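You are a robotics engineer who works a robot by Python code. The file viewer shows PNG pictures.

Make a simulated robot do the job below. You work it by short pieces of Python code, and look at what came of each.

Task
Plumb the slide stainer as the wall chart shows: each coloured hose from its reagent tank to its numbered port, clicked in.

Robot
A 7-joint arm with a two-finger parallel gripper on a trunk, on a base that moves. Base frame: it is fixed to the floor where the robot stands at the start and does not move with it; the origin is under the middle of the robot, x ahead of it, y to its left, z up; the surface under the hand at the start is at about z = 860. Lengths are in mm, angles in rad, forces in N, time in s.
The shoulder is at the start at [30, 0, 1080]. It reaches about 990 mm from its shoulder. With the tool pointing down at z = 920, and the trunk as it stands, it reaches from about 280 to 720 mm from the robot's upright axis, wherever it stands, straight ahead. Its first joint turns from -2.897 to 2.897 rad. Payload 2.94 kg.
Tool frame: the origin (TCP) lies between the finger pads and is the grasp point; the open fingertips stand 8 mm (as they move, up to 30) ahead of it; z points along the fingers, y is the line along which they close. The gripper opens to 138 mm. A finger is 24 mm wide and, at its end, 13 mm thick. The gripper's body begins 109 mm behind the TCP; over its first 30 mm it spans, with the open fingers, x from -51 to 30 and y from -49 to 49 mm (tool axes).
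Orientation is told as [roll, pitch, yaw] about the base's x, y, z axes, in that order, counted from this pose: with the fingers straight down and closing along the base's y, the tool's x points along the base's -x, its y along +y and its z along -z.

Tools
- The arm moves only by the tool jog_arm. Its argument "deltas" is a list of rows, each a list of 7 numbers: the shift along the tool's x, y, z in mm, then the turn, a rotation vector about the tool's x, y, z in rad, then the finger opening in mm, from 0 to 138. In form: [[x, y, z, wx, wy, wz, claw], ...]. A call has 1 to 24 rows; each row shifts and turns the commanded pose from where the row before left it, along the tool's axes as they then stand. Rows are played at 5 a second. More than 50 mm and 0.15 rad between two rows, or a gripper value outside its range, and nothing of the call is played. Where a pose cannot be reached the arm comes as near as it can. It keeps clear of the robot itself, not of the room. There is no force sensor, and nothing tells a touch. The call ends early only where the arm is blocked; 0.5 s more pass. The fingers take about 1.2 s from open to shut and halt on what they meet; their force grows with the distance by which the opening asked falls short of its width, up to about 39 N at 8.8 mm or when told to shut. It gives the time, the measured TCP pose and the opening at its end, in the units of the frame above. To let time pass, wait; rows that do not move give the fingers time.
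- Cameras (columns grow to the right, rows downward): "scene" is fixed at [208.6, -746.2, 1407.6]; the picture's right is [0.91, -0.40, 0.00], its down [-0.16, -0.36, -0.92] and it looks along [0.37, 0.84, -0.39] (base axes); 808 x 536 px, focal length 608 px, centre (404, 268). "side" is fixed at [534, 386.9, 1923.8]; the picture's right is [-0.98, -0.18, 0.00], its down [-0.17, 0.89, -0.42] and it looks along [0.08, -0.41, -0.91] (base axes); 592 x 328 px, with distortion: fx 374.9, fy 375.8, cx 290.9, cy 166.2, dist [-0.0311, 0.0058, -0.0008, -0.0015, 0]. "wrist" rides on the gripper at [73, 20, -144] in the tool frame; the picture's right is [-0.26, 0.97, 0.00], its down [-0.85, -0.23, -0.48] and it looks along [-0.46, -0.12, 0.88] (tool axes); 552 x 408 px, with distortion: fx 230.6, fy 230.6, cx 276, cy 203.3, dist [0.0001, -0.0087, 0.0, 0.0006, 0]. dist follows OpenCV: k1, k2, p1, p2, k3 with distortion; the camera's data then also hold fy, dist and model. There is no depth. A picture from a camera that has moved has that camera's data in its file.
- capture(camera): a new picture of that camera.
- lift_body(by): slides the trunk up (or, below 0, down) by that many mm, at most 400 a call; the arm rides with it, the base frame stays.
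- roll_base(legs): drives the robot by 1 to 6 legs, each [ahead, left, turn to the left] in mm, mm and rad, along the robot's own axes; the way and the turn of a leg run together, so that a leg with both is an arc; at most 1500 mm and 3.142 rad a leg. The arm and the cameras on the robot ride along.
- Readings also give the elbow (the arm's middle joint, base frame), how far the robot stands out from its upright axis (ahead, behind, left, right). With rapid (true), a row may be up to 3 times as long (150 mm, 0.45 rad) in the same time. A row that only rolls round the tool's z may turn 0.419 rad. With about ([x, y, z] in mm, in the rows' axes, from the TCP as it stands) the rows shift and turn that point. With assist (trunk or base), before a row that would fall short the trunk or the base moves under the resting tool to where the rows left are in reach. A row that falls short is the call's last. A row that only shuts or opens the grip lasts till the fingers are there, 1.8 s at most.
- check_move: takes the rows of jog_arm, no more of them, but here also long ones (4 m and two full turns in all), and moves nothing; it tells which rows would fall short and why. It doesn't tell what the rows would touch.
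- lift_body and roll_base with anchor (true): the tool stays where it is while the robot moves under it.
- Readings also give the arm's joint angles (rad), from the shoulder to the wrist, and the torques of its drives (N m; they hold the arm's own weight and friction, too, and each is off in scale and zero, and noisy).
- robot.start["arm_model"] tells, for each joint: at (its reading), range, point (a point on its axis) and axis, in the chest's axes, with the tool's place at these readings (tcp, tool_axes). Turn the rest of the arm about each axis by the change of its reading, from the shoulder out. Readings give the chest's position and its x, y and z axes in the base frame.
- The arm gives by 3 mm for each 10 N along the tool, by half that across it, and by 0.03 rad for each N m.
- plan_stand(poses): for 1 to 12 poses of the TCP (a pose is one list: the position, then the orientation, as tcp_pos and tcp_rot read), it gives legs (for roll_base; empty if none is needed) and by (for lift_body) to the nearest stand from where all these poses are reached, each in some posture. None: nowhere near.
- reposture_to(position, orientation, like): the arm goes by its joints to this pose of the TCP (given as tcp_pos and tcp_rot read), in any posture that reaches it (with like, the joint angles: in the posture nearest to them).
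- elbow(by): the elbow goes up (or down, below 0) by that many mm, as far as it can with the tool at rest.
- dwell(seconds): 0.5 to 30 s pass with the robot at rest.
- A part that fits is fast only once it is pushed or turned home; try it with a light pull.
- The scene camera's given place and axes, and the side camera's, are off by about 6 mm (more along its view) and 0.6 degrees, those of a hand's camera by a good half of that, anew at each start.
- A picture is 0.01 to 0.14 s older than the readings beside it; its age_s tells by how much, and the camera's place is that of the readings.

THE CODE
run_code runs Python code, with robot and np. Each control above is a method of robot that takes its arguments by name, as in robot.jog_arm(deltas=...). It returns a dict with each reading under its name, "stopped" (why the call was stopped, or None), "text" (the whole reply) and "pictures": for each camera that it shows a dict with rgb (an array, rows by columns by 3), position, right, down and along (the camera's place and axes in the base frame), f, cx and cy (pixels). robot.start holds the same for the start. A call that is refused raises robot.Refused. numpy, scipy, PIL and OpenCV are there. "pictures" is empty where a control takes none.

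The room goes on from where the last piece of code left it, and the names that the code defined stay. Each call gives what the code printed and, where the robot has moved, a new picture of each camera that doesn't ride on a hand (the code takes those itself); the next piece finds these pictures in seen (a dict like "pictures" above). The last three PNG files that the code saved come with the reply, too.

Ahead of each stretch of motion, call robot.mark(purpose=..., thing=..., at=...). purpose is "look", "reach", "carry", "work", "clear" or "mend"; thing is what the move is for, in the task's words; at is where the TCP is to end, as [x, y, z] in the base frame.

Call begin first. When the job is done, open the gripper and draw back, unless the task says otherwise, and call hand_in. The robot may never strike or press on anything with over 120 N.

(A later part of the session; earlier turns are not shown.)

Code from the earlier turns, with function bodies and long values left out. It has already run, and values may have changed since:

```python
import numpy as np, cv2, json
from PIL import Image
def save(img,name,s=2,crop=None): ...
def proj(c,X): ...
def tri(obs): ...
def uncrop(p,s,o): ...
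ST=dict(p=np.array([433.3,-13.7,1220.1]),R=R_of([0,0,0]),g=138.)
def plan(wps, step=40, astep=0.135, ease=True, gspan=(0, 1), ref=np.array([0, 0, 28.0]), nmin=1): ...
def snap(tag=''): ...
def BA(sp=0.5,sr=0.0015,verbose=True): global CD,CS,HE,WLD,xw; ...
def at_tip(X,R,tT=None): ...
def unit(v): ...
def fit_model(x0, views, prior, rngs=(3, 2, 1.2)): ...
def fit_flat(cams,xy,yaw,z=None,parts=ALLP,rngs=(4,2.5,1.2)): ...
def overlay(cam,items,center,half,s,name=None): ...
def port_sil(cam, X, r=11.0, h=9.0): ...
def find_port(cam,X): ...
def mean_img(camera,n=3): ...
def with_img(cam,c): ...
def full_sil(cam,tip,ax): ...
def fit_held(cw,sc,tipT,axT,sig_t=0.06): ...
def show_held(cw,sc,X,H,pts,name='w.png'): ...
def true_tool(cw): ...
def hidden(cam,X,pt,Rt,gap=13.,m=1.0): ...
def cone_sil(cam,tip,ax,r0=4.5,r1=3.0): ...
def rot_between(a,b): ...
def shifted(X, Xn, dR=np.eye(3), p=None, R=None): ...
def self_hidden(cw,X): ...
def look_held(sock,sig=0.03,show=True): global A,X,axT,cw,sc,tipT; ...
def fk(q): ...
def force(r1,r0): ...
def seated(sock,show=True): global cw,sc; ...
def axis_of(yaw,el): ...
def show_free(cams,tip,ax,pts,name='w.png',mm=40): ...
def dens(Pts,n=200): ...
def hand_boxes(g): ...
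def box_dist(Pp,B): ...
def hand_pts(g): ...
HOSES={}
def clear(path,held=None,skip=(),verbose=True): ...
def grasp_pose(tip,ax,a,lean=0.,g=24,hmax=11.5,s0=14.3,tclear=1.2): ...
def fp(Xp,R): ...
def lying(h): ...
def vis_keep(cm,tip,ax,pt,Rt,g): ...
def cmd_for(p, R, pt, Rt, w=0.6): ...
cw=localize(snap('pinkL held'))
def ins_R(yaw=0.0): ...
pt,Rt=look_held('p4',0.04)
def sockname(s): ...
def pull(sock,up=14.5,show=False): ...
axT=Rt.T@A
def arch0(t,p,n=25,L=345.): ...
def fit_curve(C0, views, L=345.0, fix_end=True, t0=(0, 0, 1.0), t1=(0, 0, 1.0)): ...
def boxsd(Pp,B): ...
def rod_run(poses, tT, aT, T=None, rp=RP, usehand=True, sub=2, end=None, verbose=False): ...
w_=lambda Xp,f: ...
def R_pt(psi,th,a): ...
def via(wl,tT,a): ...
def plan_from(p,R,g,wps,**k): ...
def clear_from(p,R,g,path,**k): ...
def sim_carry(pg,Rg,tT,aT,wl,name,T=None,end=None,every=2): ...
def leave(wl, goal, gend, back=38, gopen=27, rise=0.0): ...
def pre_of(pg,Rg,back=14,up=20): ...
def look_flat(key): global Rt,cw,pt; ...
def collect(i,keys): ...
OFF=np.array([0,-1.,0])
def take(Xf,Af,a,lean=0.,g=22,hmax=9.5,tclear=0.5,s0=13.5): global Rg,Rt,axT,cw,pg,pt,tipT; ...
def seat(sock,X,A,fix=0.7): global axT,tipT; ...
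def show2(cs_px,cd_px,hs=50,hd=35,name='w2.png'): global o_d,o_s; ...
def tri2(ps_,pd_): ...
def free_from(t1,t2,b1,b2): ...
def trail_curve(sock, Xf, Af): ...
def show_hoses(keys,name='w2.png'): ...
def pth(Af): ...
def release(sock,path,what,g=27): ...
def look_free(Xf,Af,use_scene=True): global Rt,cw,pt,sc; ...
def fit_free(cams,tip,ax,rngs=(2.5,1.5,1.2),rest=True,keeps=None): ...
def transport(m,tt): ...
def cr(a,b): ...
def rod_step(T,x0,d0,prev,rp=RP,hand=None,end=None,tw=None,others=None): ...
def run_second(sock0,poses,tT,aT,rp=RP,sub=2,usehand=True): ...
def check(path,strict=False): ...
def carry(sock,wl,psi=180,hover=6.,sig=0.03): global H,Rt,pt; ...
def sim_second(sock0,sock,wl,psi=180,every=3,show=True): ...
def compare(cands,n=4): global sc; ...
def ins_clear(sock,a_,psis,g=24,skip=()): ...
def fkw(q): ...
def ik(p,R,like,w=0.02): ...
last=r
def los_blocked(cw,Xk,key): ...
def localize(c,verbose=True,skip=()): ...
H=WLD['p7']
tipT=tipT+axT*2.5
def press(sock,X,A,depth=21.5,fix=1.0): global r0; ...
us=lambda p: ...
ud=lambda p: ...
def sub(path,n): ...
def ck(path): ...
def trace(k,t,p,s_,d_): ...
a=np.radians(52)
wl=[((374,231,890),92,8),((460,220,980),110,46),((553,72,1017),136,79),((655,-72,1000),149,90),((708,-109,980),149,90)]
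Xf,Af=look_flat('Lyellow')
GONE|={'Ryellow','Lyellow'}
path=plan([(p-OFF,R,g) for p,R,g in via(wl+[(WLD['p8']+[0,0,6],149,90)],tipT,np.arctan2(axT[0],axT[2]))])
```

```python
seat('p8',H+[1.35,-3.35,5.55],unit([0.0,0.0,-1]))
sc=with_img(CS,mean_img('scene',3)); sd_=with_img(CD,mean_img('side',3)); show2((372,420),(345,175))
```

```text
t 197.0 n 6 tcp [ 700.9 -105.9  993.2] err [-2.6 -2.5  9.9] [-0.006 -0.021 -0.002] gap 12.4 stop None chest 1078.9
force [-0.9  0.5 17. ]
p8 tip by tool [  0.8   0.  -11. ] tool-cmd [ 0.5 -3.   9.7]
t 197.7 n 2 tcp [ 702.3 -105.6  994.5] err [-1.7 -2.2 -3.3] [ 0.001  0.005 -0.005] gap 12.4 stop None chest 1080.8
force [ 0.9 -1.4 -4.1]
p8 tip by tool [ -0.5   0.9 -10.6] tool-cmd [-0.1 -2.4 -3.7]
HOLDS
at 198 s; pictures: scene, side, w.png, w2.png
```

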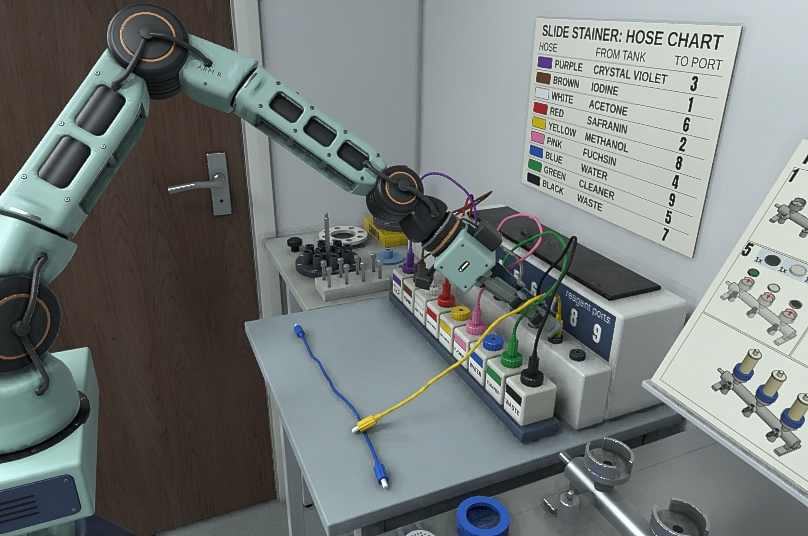

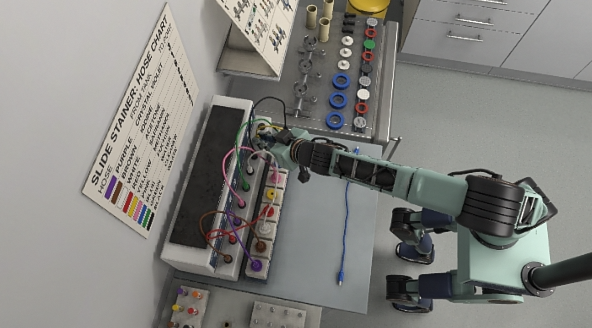

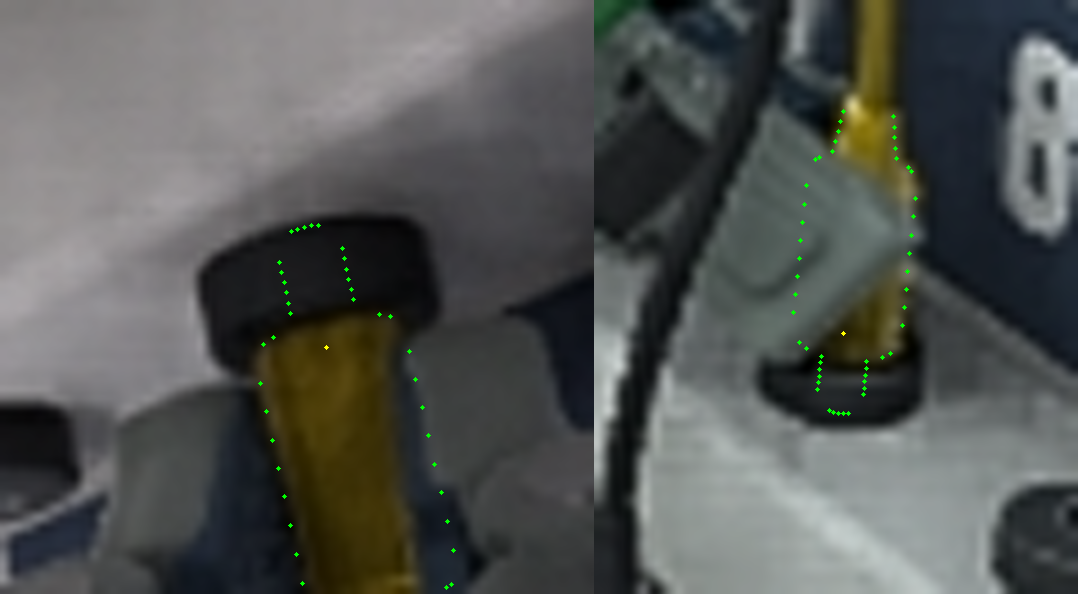

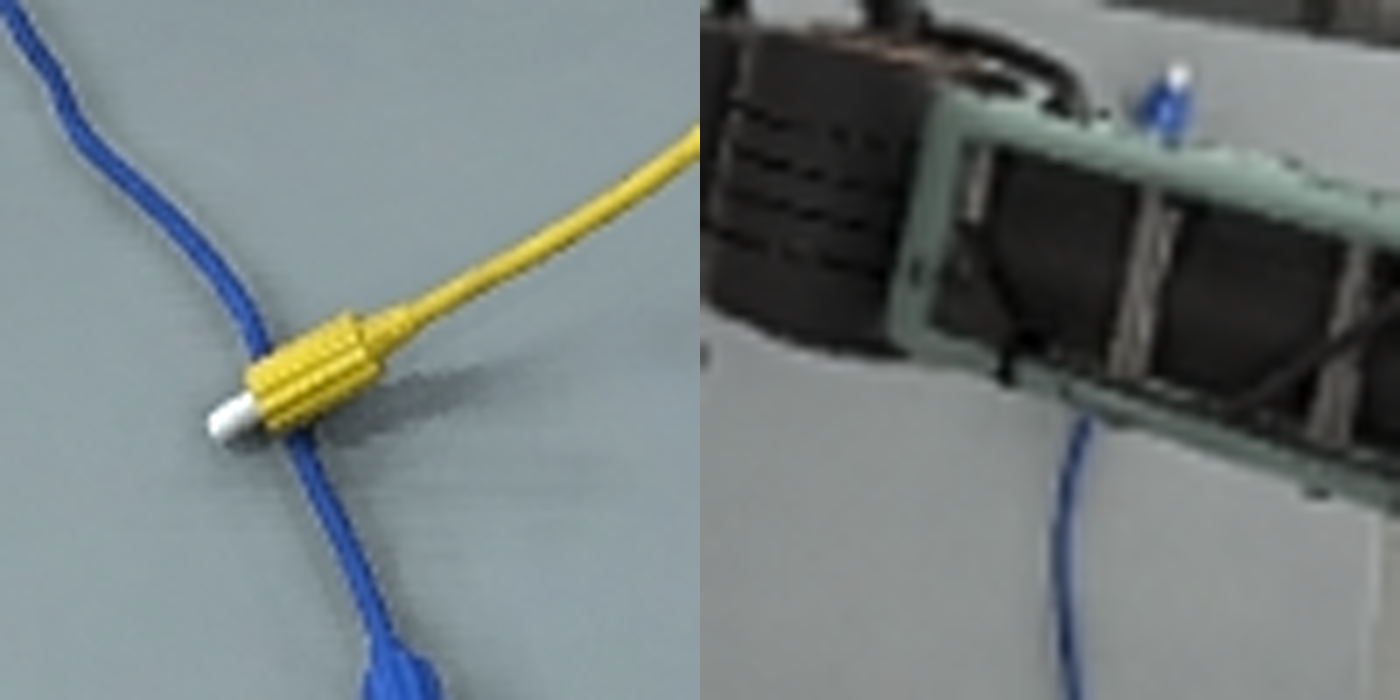

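```python
def ray_s(px):
    uv=uncrop(px,show2.k[0],o_s); d=sc['along']+sc['right']*(uv[0]-sc['cx'])/sc['f']+sc['down']*(uv[1]-sc['cy'])/sc['f']; return sc['position'],unit(d)
o_,d_=ray_s((213,432)); t_=o_+d_*(864-o_[2])/d_[2]; print(t_, proj(sc,t_), uncrop((213,432),show2.k[0],o_s))
o_,d2=ray_s((420,312)); s0_=(t_-o_)@d2; pe=o_+d2*s0_; dd=np.linalg.norm(pe-t_); print(dd)
for sg in (1,-1):
    b_=pe+sg*d2*np.sqrt(max(0,45.5**2-dd**2)); print(b_,pth(unit(t_-b_)))
```

```text
[420.577 -89.551 864.   ] [[352.    431.286]] [352.    431.286]
46.26566528819515
[463.252 -91.992 881.703] (np.float64(176.72734092273492), np.float64(22.497286511724315))
[463.252 -91.992 881.703] (np.float64(176.72734092273492), np.float64(22.497286511724315))
at 198 s; pictures: none, as the robot has not moved
```

```python
Xf=t_.copy(); Af=unit(t_-b_)
HOSES['yellow']=trail_curve('p8',Xf,Af)[0]
a=np.radians(47)
pg,Rg,tT,aT,h=grasp_pose(Xf,Af,a,0,g=22,s0=14,hmax=8,tclear=6.5); print(pg,h)
path=leave([((615,-56,1040),153,86),((510,-62,985),168,52)],(pre_of(pg,Rg,30,5),Rg),22,back=52,gopen=24)
clear(path); check(path,True)
release('p8',path,"yellow hose's free plug",g=24); print(last['joint angles'])
Xg,Ag=look_free(Xf,Af)
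```

```text
[450.887 -91.284 897.987] 8.0
 static: 18 38 64 78 87 94 98 100 106 113 96 74 50 41
 hoses: -7(yellow:11) -6(yellow:11) 5(yellow:10) 19 36 42 47 49 51 51 47 37 23 18
14 every row is in reach
t 198.4 n 1 tcp [ 701.7 -106.   997.1] err [-2.3 -2.6 -0.7] [-0.003 -0.002 -0.006] gap 23.6 stop None chest 1081.2
t 201.7 n 14 tcp [459.4 -92.2 930.2] err [-2.  -1.3 -0.9] [ 0.003 -0.002 -0.006] gap 22.5 stop None chest 1079.8
[-0.236, 0.668, -0.604, 1.6, 0.279, 1.337, -0.379]
loc Rblue:0.2 [-0.644 -0.558  0.382 -0.001  0.001 -0.   ]
[419.3 -91.5 863.2] [-0.945  0.015 -0.327] moved [-1.3 -2.  -0.8] [-0.02 -0.04  0.06] sd [ 0.28  0.01  0.01 -0.    0.   -0.21 -2.68] tool-cmd [-3.  -2.9 -1.3]
at 202 s; pictures: scene, side, w.png
```

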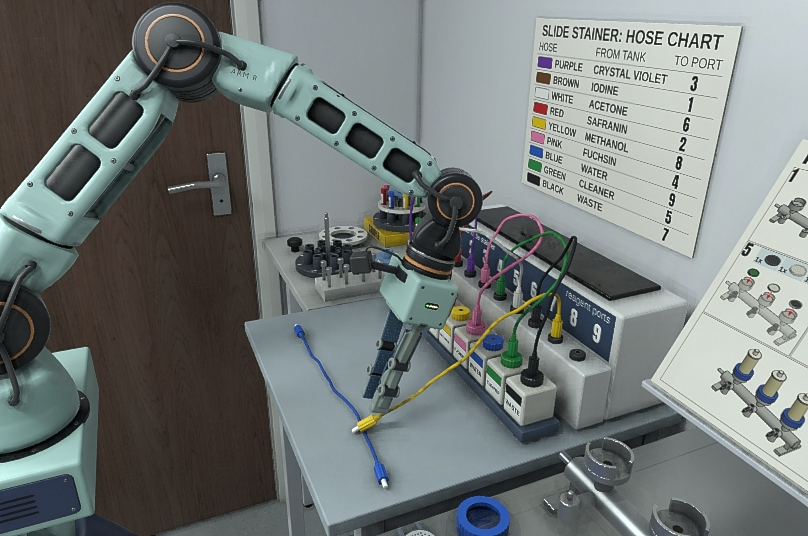

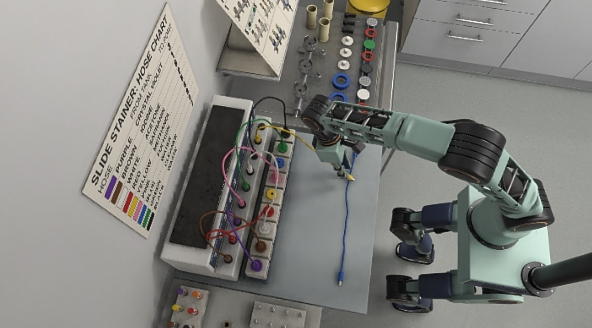

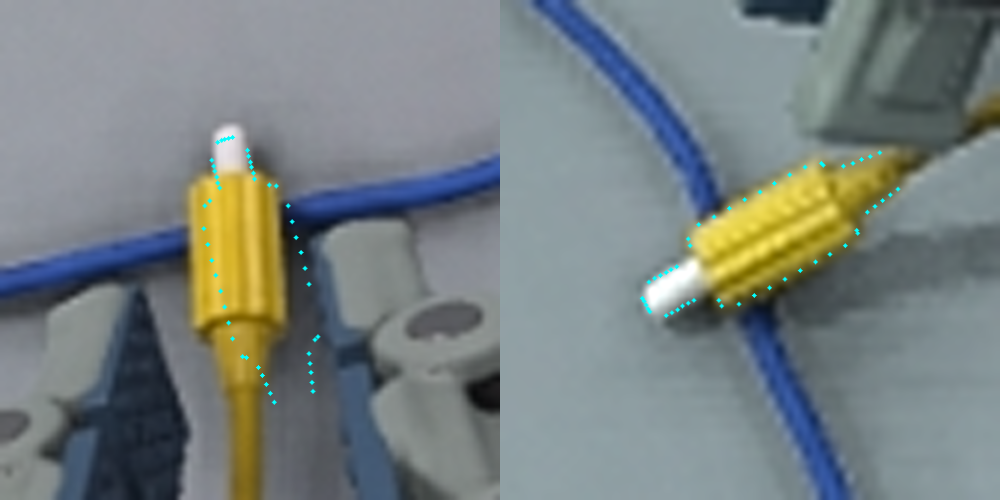

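```python
cams=[cw,sc]
for ps0 in (162,166):
    A0=axis_of(np.radians(ps0),np.radians(-21)); X0=np.array([417.5,-93.,864.5])
    for rest in (True,False):
        Xg,Ag,sd,pts=fit_free(cams,X0,A0,rngs=(4,2.5,1.5,1.2),rest=rest,keeps=[vis_keep(k,X0,A0,pt,Rt,ST['g']) for k in cams]); print(ps0,rest,Xg.round(1),np.round(pth(Ag),1),sd)
show_free(cams,Xg,Ag,pts)
```

```text
162 True [418.4 -89.5 867.4] [157.6  21.7] [ 0.86  0.01  0.01 -0.   -0.    1.74 -0.03]
162 False [418.4 -89.5 867.6] [157.6  21.8] [ 0.88  0.01  0.01  0.   -0.    1.8   0.14]
166 True [417.4 -92.6 863.4] [164.7  17.9] [ 0.29  0.01  0.01 -0.   -0.    1.31 -4.79]
166 False [414.5 -92.7 833.3] [164.5  17.6] [  2.45   0.01   0.01  -0.    -0.     3.35 -30.27]
at 202 s; pictures: w.png
```

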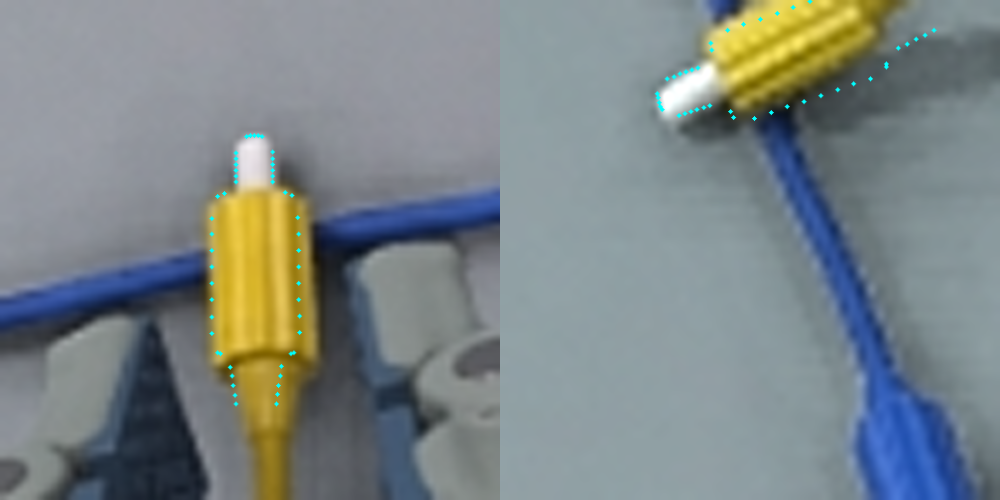

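```python
sd_=with_img(CD,mean_img('side',3))
X0=np.array([418.4,-89.5,867.0]); A0=axis_of(np.radians(157.6),np.radians(-21.7))
Xg,Ag,sd,pts=fit_free(cams,X0,A0,rngs=(2,1.5,1.2),rest=False,keeps=[vis_keep(k,X0,A0,pt,Rt,ST['g']) for k in cams]); print(Xg.round(1),np.round(pth(Ag),1),sd)
show_free(cams,Xg,Ag,pts)
overlay(sd_,[(full_sil(sd_,Xg,Ag)[0],(0,255,255))],proj(sd_,Xg-Ag*20)[0],(20,20),14,'w2.png');
```

```text
[418.4 -89.5 867.6] [157.6  22. ] [ 0.9   0.01  0.01 -0.   -0.    1.82  0.19]
at 202 s; pictures: w.png, w2.png
```

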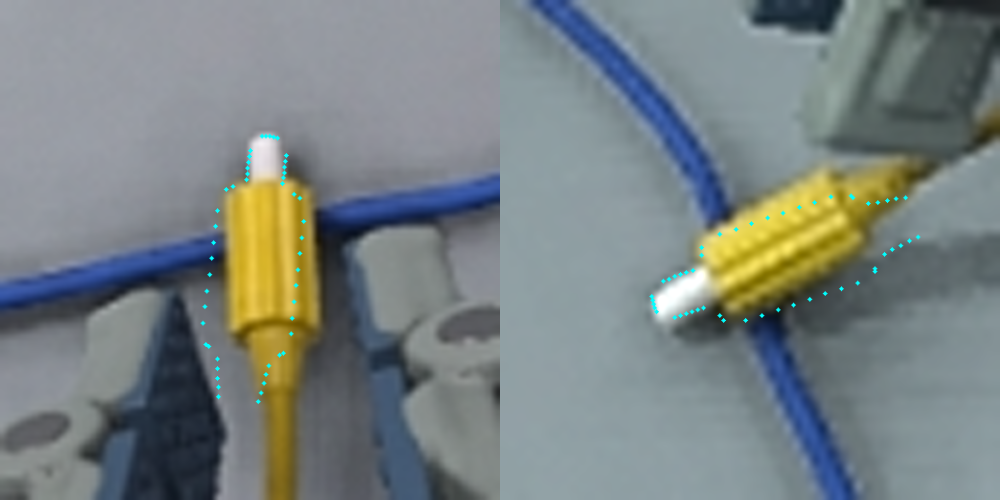

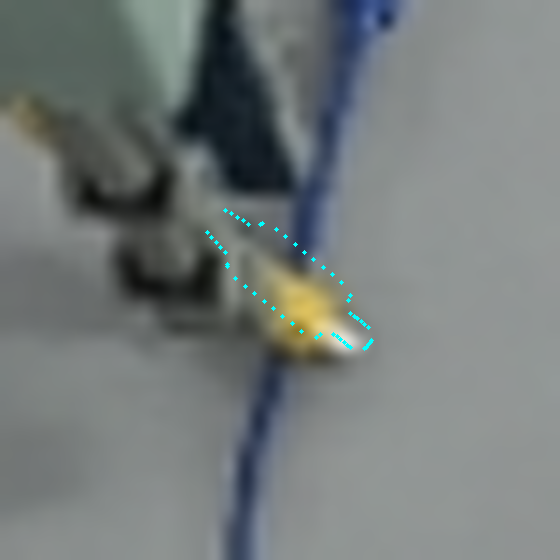

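```python
def unshow(cm,tip,ax,px,mm=40):
    ctr=tip-ax*20; dist=(ctr-cm['position'])@cm['along']; h=int(max(10,mm*cm['f']/dist)); c_=proj(cm,ctr)[0]
    return uncrop(px,500/(2*h),(int(c_[0]-h),int(c_[1]-h)))
t_=tri([(cw,unshow(cw,Xg,Ag,(265,140))),(sc,unshow(sc,Xg,Ag,(160,312)))]); b_=tri([(cw,unshow(cw,Xg,Ag,(279,380))),(sc,unshow(sc,Xg,Ag,(412,170)))])
print(t_,b_,np.linalg.norm(t_-b_),pth(unit(t_-b_)))
def blu(cm): d=dict(cm); d['rgb']=np.repeat(cm['rgb'][:,:,2:3],3,2); return d
A0=unit(t_-b_)
Xg,Ag,sd,pts=fit_free([blu(cw),blu(sc)],t_,A0,rngs=(2,1.5,1.2),rest=False,keeps=[vis_keep(k,t_,A0,pt,Rt,ST['g']) for k in cams]); print(Xg.round(1),np.round(pth(Ag),1),sd)
show_free(cams,Xg,Ag,pts)
```

```text
[419.084 -90.591 866.165] [457.369 -98.279 887.017] 44.26780747928419 (np.float64(168.64567635048525), np.float64(28.101829345764287))
[418.2 -90.4 865.9] [169.7  30. ] [ 0.91  0.01  0.01 -0.   -0.    1.82 -0.29]
at 202 s; pictures: w.png
```

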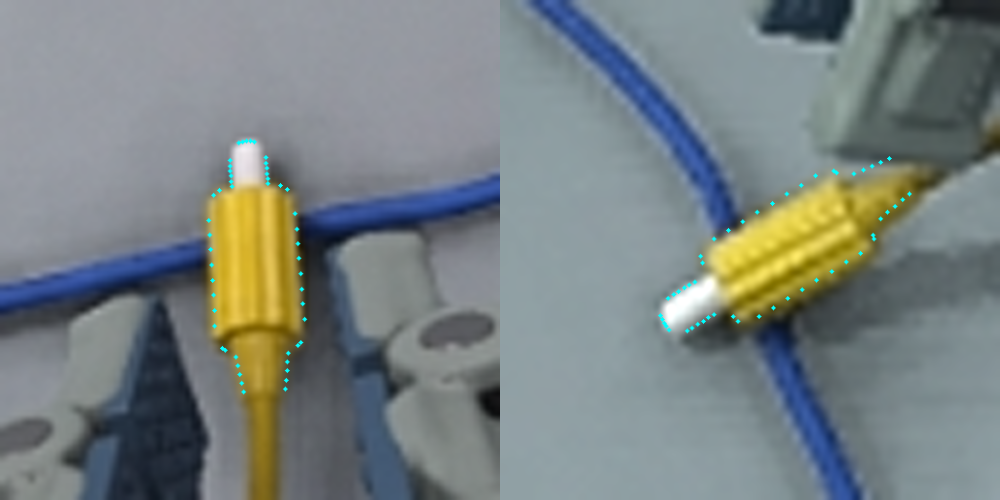

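```python
Xg=np.array([418.4,-90.5,865.9]); Ag=axis_of(np.radians(169.2),np.radians(-28.3))
take(Xg,Ag,a,g=22,hmax=8,tclear=6.5,s0=14); print(last['joint angles'],last['finger_gap'])
HOSES.pop('yellow',None)
sc=with_img(CS,mean_img('scene',3)); sd_=with_img(CD,mean_img('side',3))
save(sc['rgb'],'sc.png',6,(410,160,610,390)); save(sd_['rgb'],'sd.png',8,(190,90,320,280))
wl=[((436,-84,897),170,37),((505,-25,950),174,62),((605,27,972),176,86)]
Pb=sim_second('p8','t5',wl,176,every=2)
```

```text
h 8.0
 static: 36 27 17 14
 hoses: 39 27 16 12
t 203.6 n 1 tcp [445.7 -94.9 902.4] err [-1.1 -1.7 -1.3] [-0.001 -0.002 -0.004] gap 12.7 stop None chest 1079.8
loc Rblue:0.3 [ 0.686 -0.695  0.535 -0.001 -0.001  0.001]
in hand [18.7 -0.8 43.9] [0.734 0.001 0.679] planned [16.5  0.  42.5]
slip [-0.15  0.02 -3.11  0.    0.  ]
[-0.253, 0.607, -0.623, 1.775, 0.337, 1.138, -0.321] 12.7
 static: 14 33 54 71 85 88 68 41 12 5(cap5) -6(cap5)
 hoses: 22 44 70 95 113 95 70 48 29 28 22
0 [418. -88. 866.] tw 0 top [ 671. -117. 1044.] [(3, 'green')]
2 [443. -81. 905.] tw -4 top [ 644. -114. 1073.] [(1, 'green')]
4 [482. -44. 939.] tw -32 top [ 645.  -93. 1101.] [(3, 'green')]
6 [534.  -5. 960.] tw -65 top [ 651.  -61. 1119.] [(5, 'green'), (11, 'black')]
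8 [600.  26. 972.] tw -98 top [ 677.  -42. 1131.] [(-1, 'black'), (3, 'green'), (9, 'white')]
10 [651.  32. 953.] tw -122 top [ 689.  -45. 1129.] [(-3, 'black'), (-1, 'green'), (7, 'white')]
11 [651.  32. 936.] tw -121 top [ 675.  -45. 1119.] [(-3, 'white'), (2, 'green'), (3, 'black')]
at 204 s; pictures: scene, side, w.png, sc.png, sd.png
```

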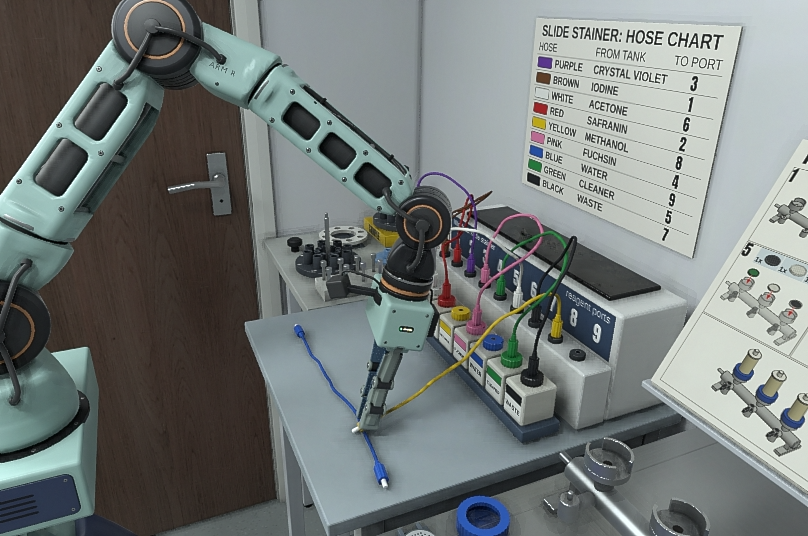

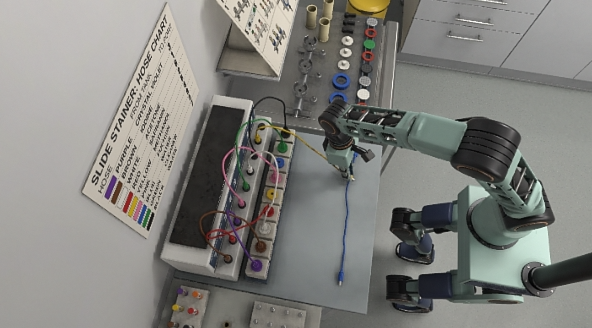

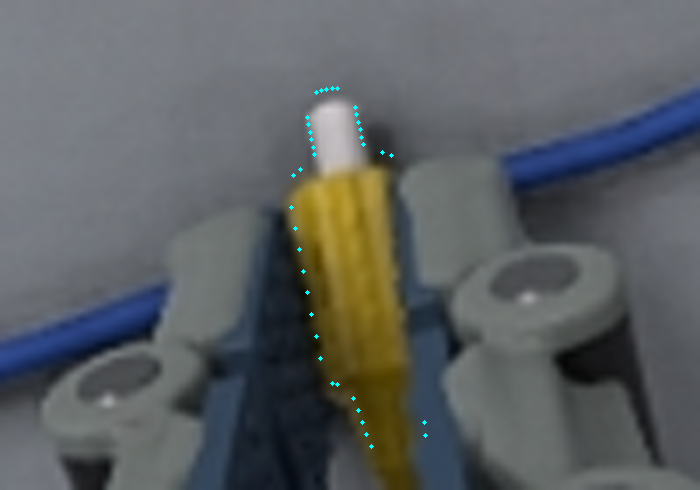

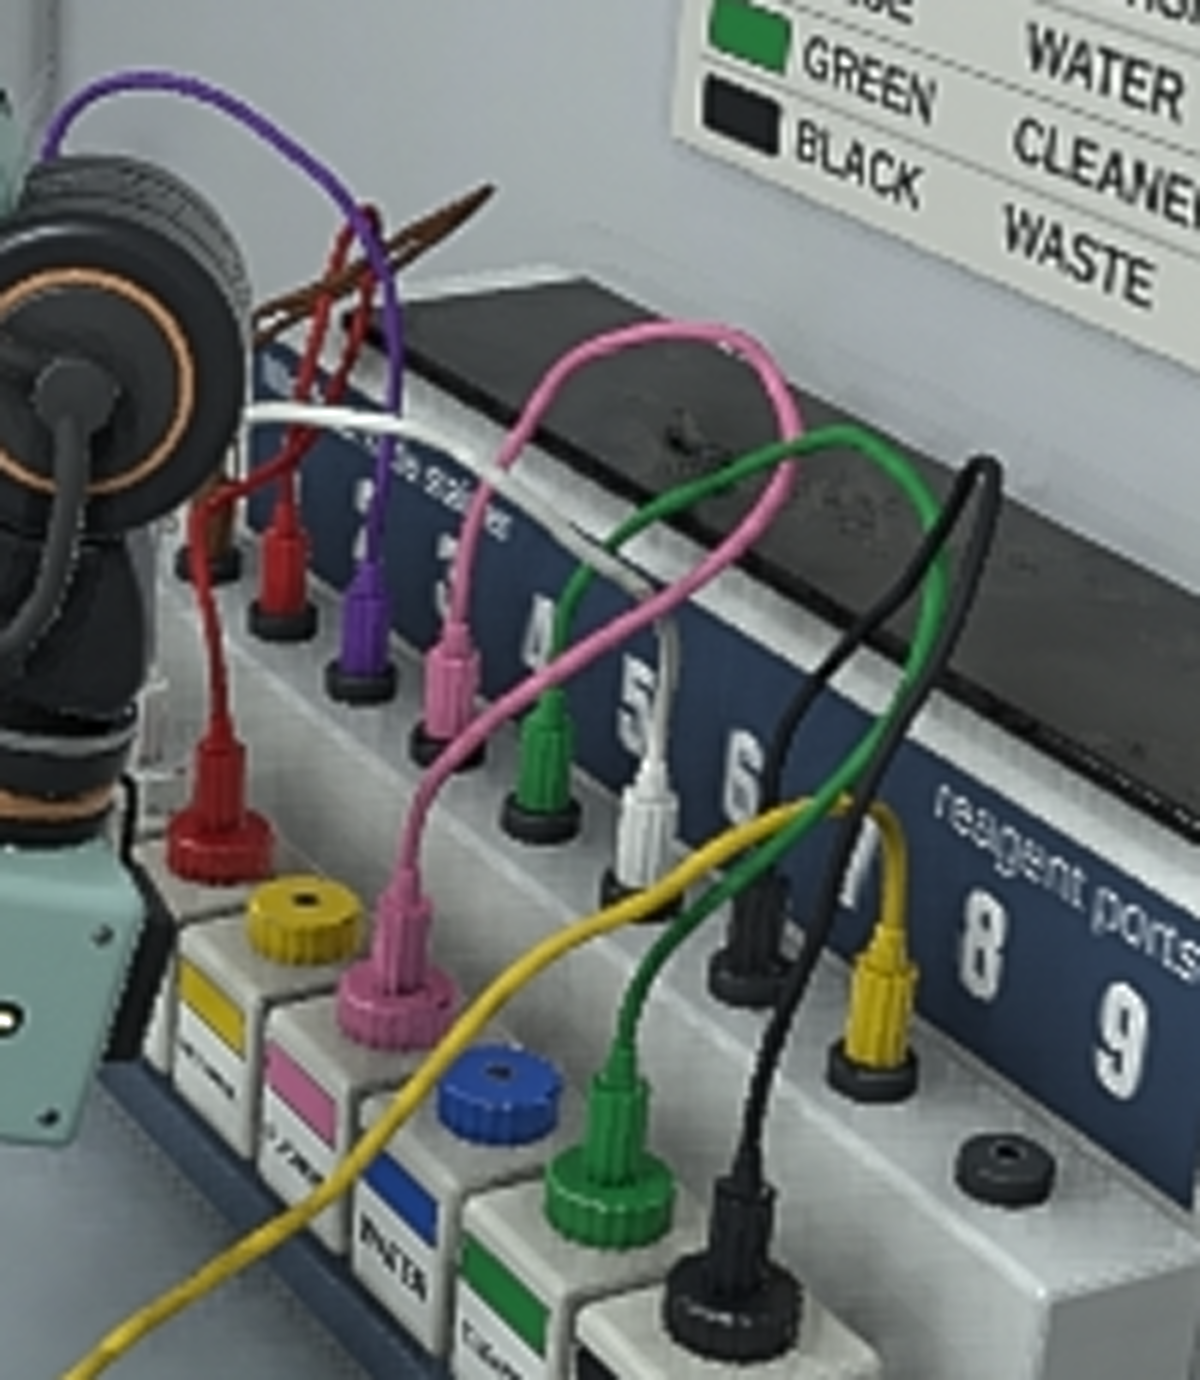

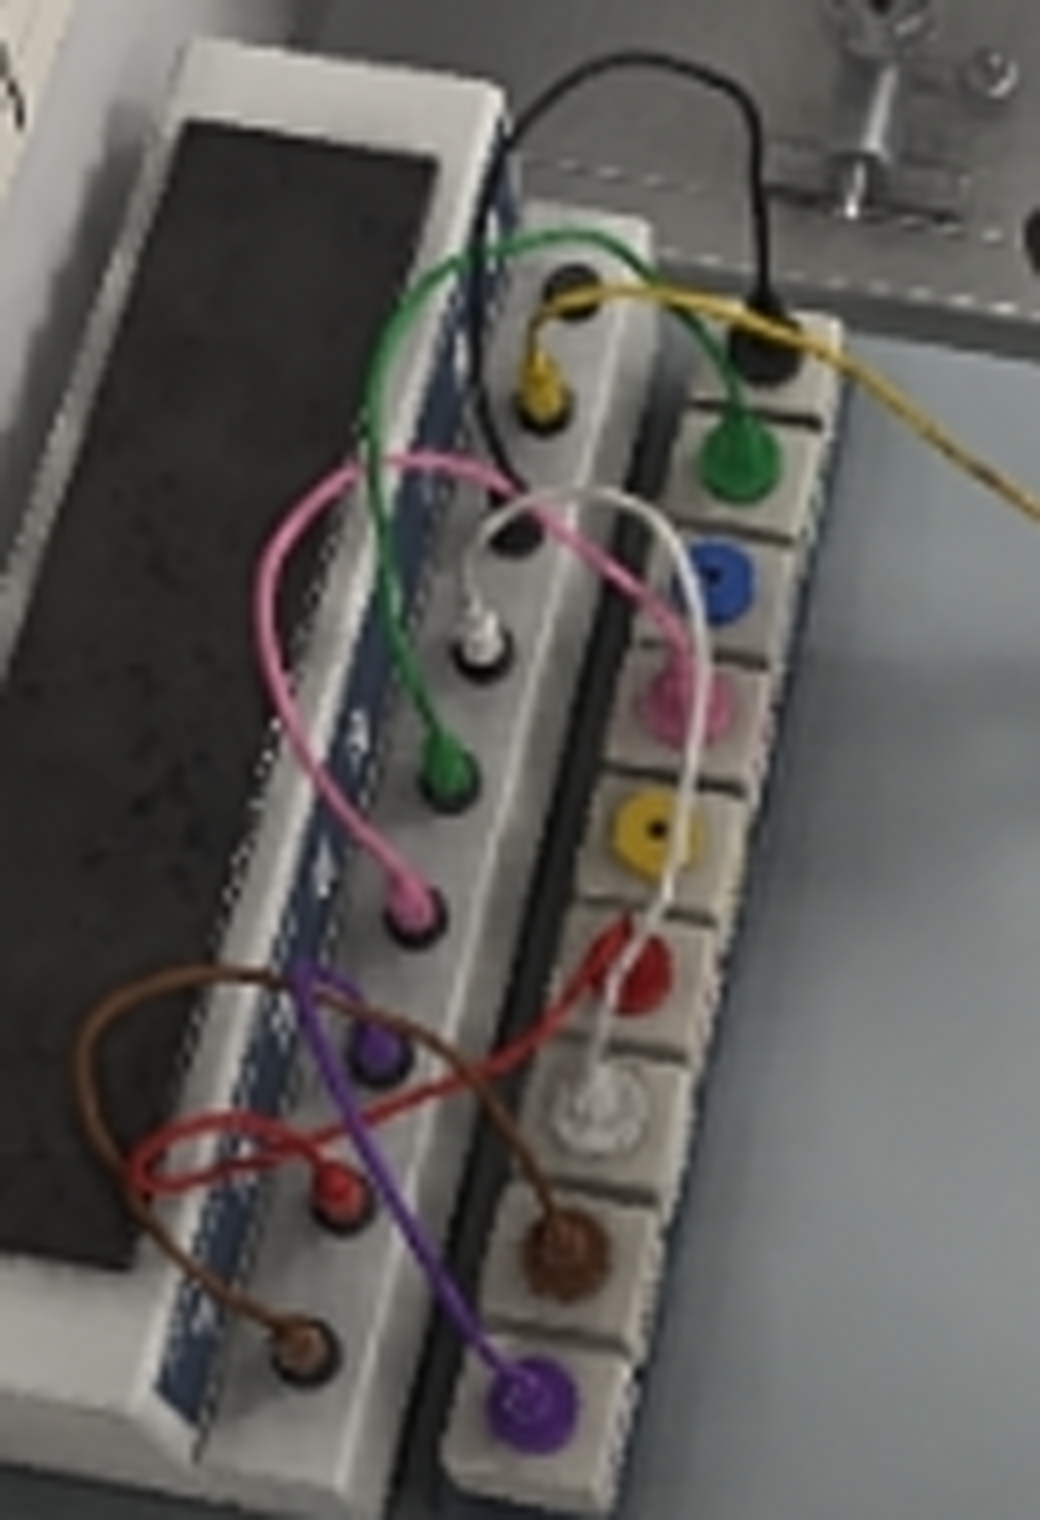

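```python
cw=localize(snap('y held')); pt,Rt=true_tool(cw)
for s_ in (0,-2):
    X,A,x,sd,pts=fit_held(blu(cw),None,tipT+axT*s_,axT,0.03); print(s_,x.round(2),(Rt.T@(X-pt)).round(1),(Rt.T@A).round(3))
i1=overlay(cw,[(pts[0],(0,255,255))],proj(cw,X-A*20)[0],(35,35),10); i2=overlay(sc,[(full_sil(sc,X,A)[0],(0,255,255))],proj(sc,X-A*20)[0],(35,35),10)
Image.fromarray(np.hstack([i1,i2])).save('w.png'); print(tipT,axT)
```

```text
loc Rblue:0.3 [ 0.722 -0.699  0.54  -0.001 -0.001  0.001]
0 [-1.83  0.46 -0.21  0.02 -0.  ] [17.6  0.3 42.3] [ 0.748 -0.005  0.663]
-2 [ 0.37  0.54  0.08 -0.12 -0.02] [15.1  0.  45. ] [ 0.647 -0.018  0.762]
[18.663  0.    43.822] [0.734 0.    0.679]
at 204 s; pictures: w.png
```

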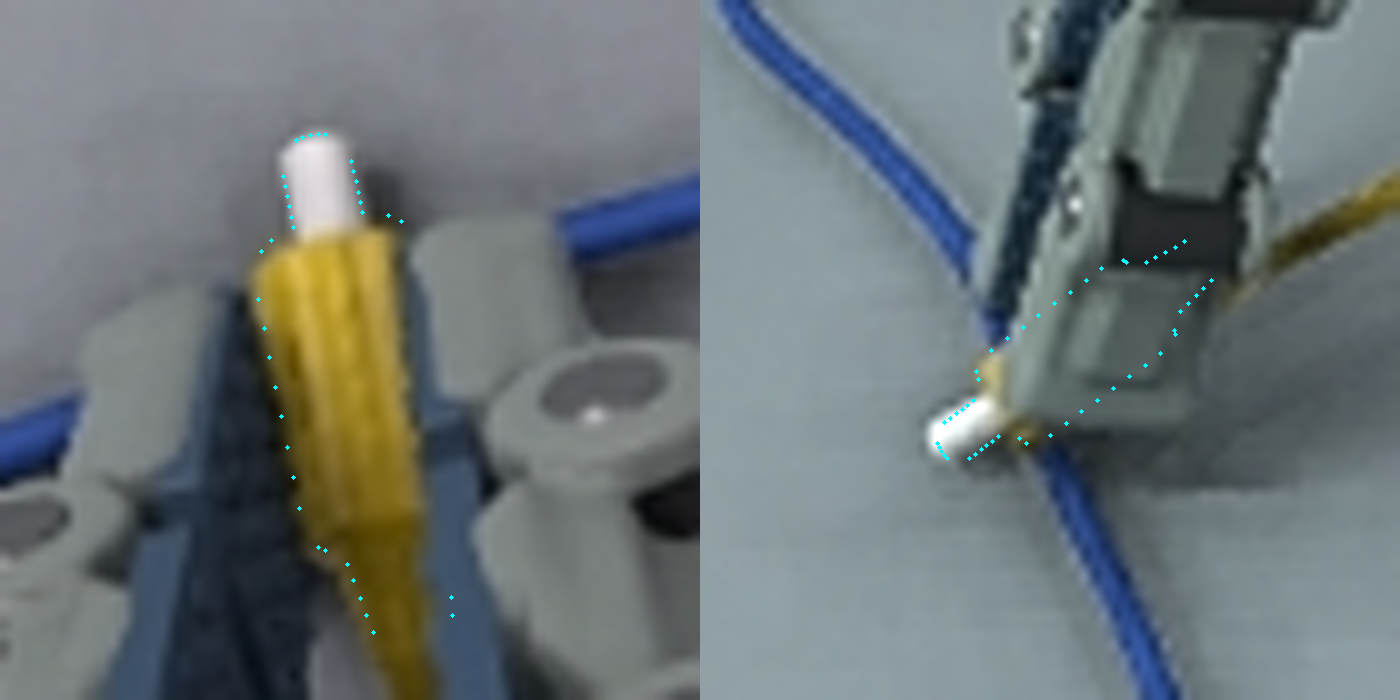

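```python
tipT=np.array([17.1,0,42.6])
carry('t5',wl,psi=176,sig=0.03)
```

```text
static: 14 33 54 71 85 88 68 41 12 5(cap5)
 hoses: 21 43 68 92 114 96 71 48 30 28
10 every row is in reach
t 206.0 n 10 tcp [628.9  33.7 993.5] err [-2.  -0.4 -1.3] [-0.002  0.    -0.001] gap 12.2 stop None chest 1079.7
[-0.538, 0.337, -0.478, 2.096, 0.157, -0.066, 0.058]
loc t5:0.0 t7:0.1 p9:0.3 [ 0.144  1.14   0.371 -0.001 -0.001  0.   ]
t5 tip-hole [1.52 0.48 3.46] axis [-0.002  0.01  -1.   ] slip [ 1.27 -0.26 -2.15  0.    0.01] sd [0.31 0.01] tool-cmd [-0.5 -0.3 -1.3]
by grasp [-0.58  0.53  4.73] [-0.001 -0.004 -1.   ]
at 206 s; pictures: scene, side, w.png
```

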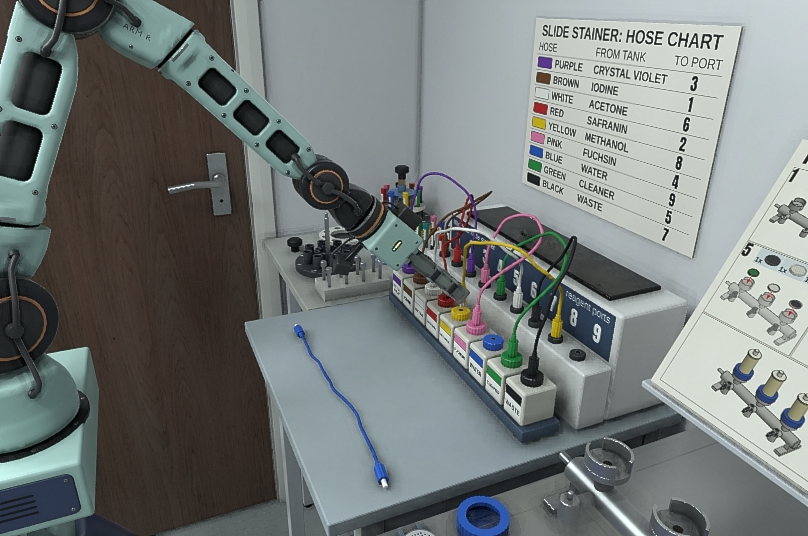

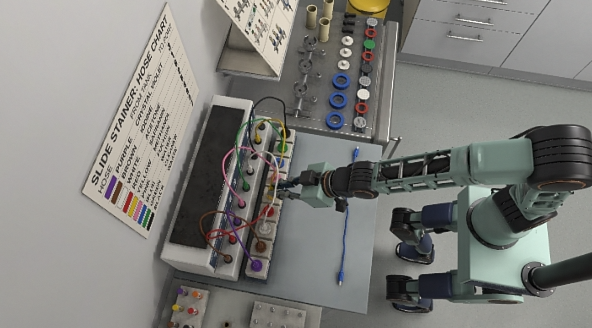

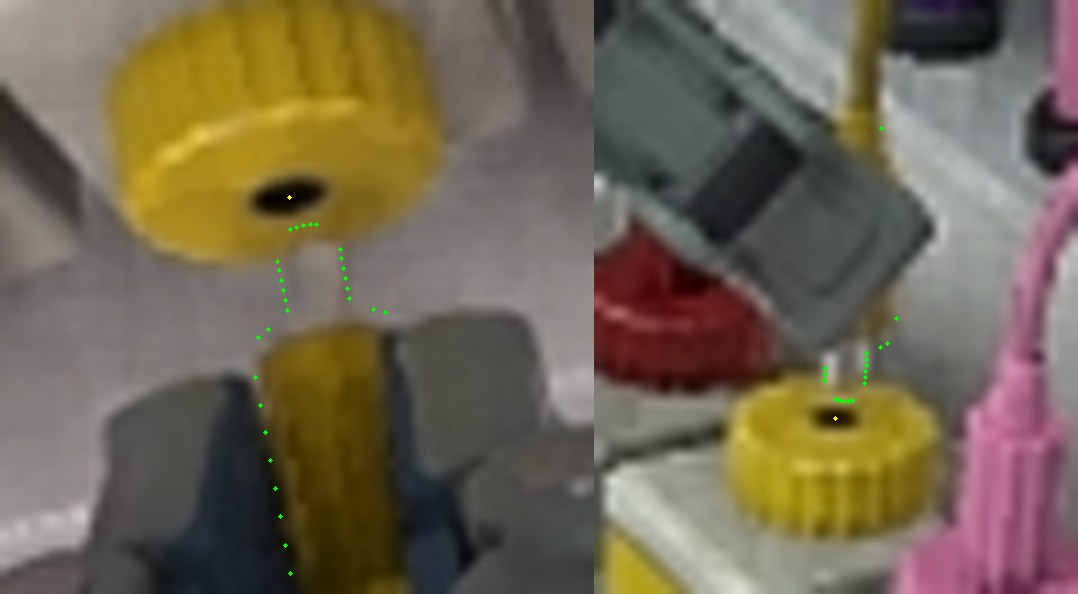

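```python
cands=[(np.array([1.5,0.5,5.4]),unit([0,0.005,-1])),(np.array([1.0,0.7,5.6]),unit([-0.02,0.0,-1]))]
cw2=dict(cw); cw2['rgb']=mean_img('wrist',4)['rgb']; u=proj(cw,H)[0].round().astype(int)
ims=[overlay(cw2,[(full_sil(cw,H+P_,unit(A_))[0],(0,255,255))],u+[4,26],(26,44),9) for P_,A_ in cands]+[overlay(cw2,[],u+[4,26],(26,44),9)]
Image.fromarray(np.clip(np.hstack(ims)*1.5,0,255).astype(np.uint8)).save('w2.png'); compare(cands,4)
for P_,A_ in cands: print(Rt.T@(H+P_-pt),Rt.T@A_)
```

```text
[15.193  0.123 43.67 ] [0.734 0.009 0.679]
[15.395  0.286 43.157] [0.747 0.002 0.665]
at 206 s; pictures: w2.png, w.png
```

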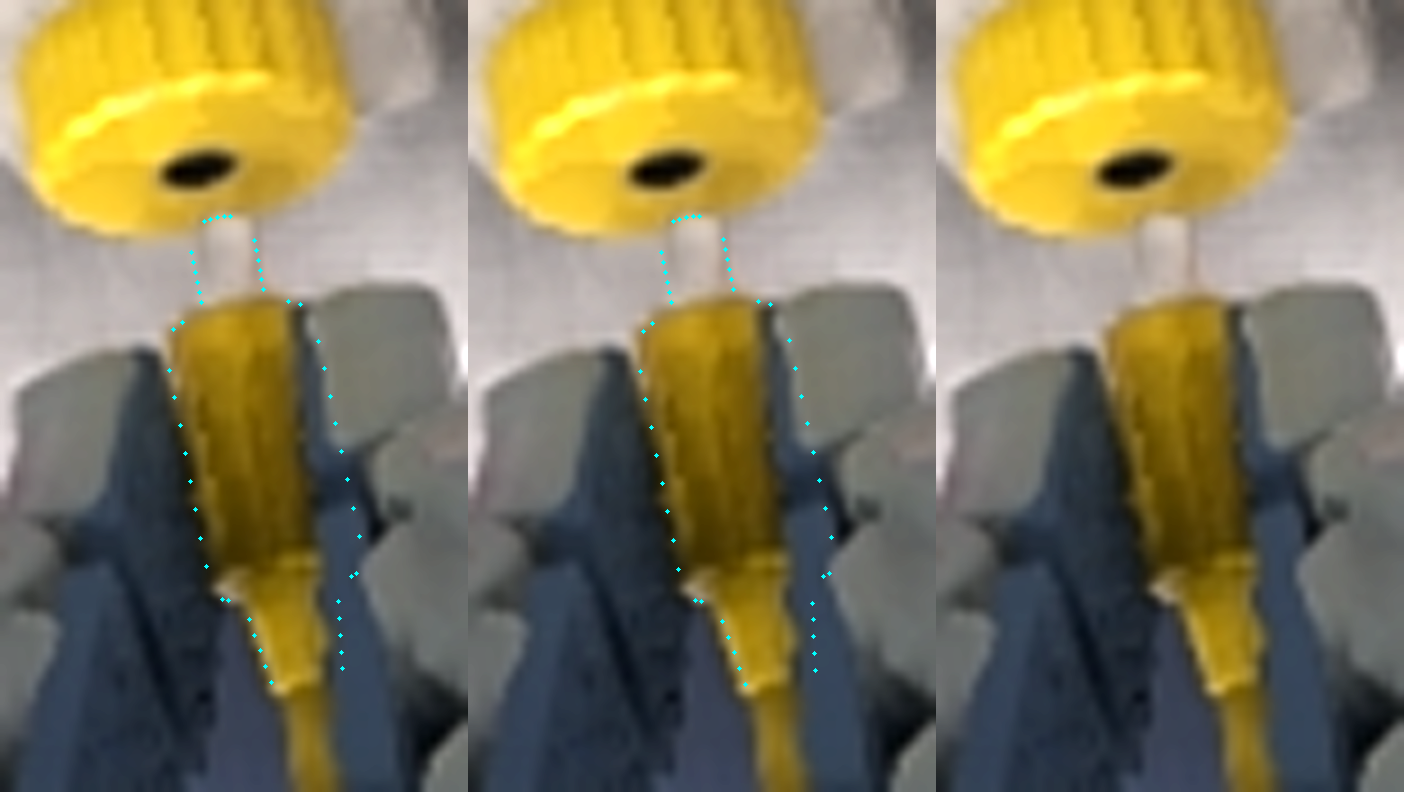

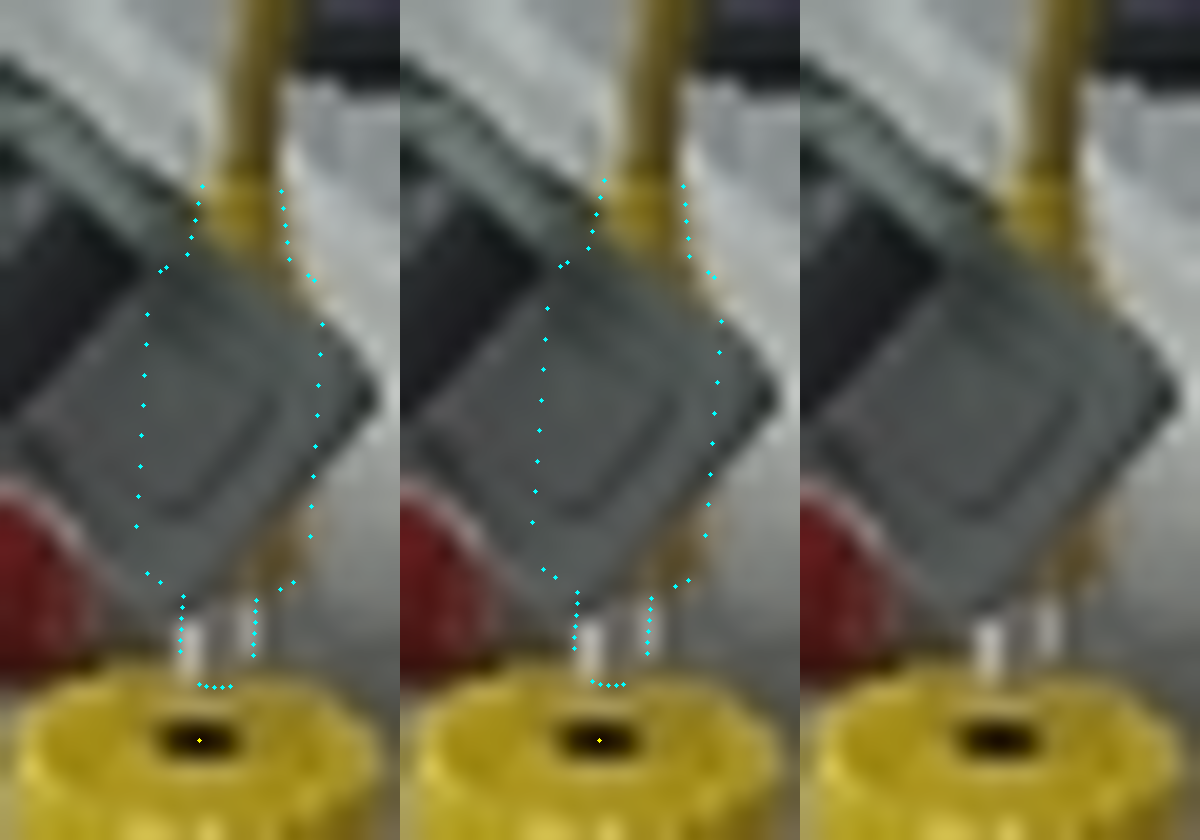

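```python
seat('t5',H+[1.45,0.7,5.3],unit([-0.003,0.003,-1]))
sc=with_img(CS,mean_img('scene',3)); sd_=with_img(CD,mean_img('side',3))
save(sc['rgb'],'sc.png',6,(410,160,610,390)); save(sd_['rgb'],'sd.png',8,(190,90,320,280))
```

```text
t 207.5 n 6 tcp [626.5  32.9 976.8] err [-2.3 -0.6  8.9] [ 0.001 -0.026  0.001] gap 12.2 stop None chest 1080.4
force [-1.9  2.3 15.7]
t5 tip by tool [  0.7  -0.2 -10.7] tool-cmd [-0.2 -0.8  9. ]
t 208.1 n 2 tcp [627.   32.3 978.3] err [-2.3 -1.2 -4.1] [-0.     0.004 -0.   ] gap 12.2 stop None chest 1079.5
force [-1.3  2.3 -4.5]
t5 tip by tool [  0.2   0.1 -10.7] tool-cmd [ 0.1 -0.3 -4.8]
HOLDS
at 208 s; pictures: scene, side, w.png, sc.png, sd.png
```

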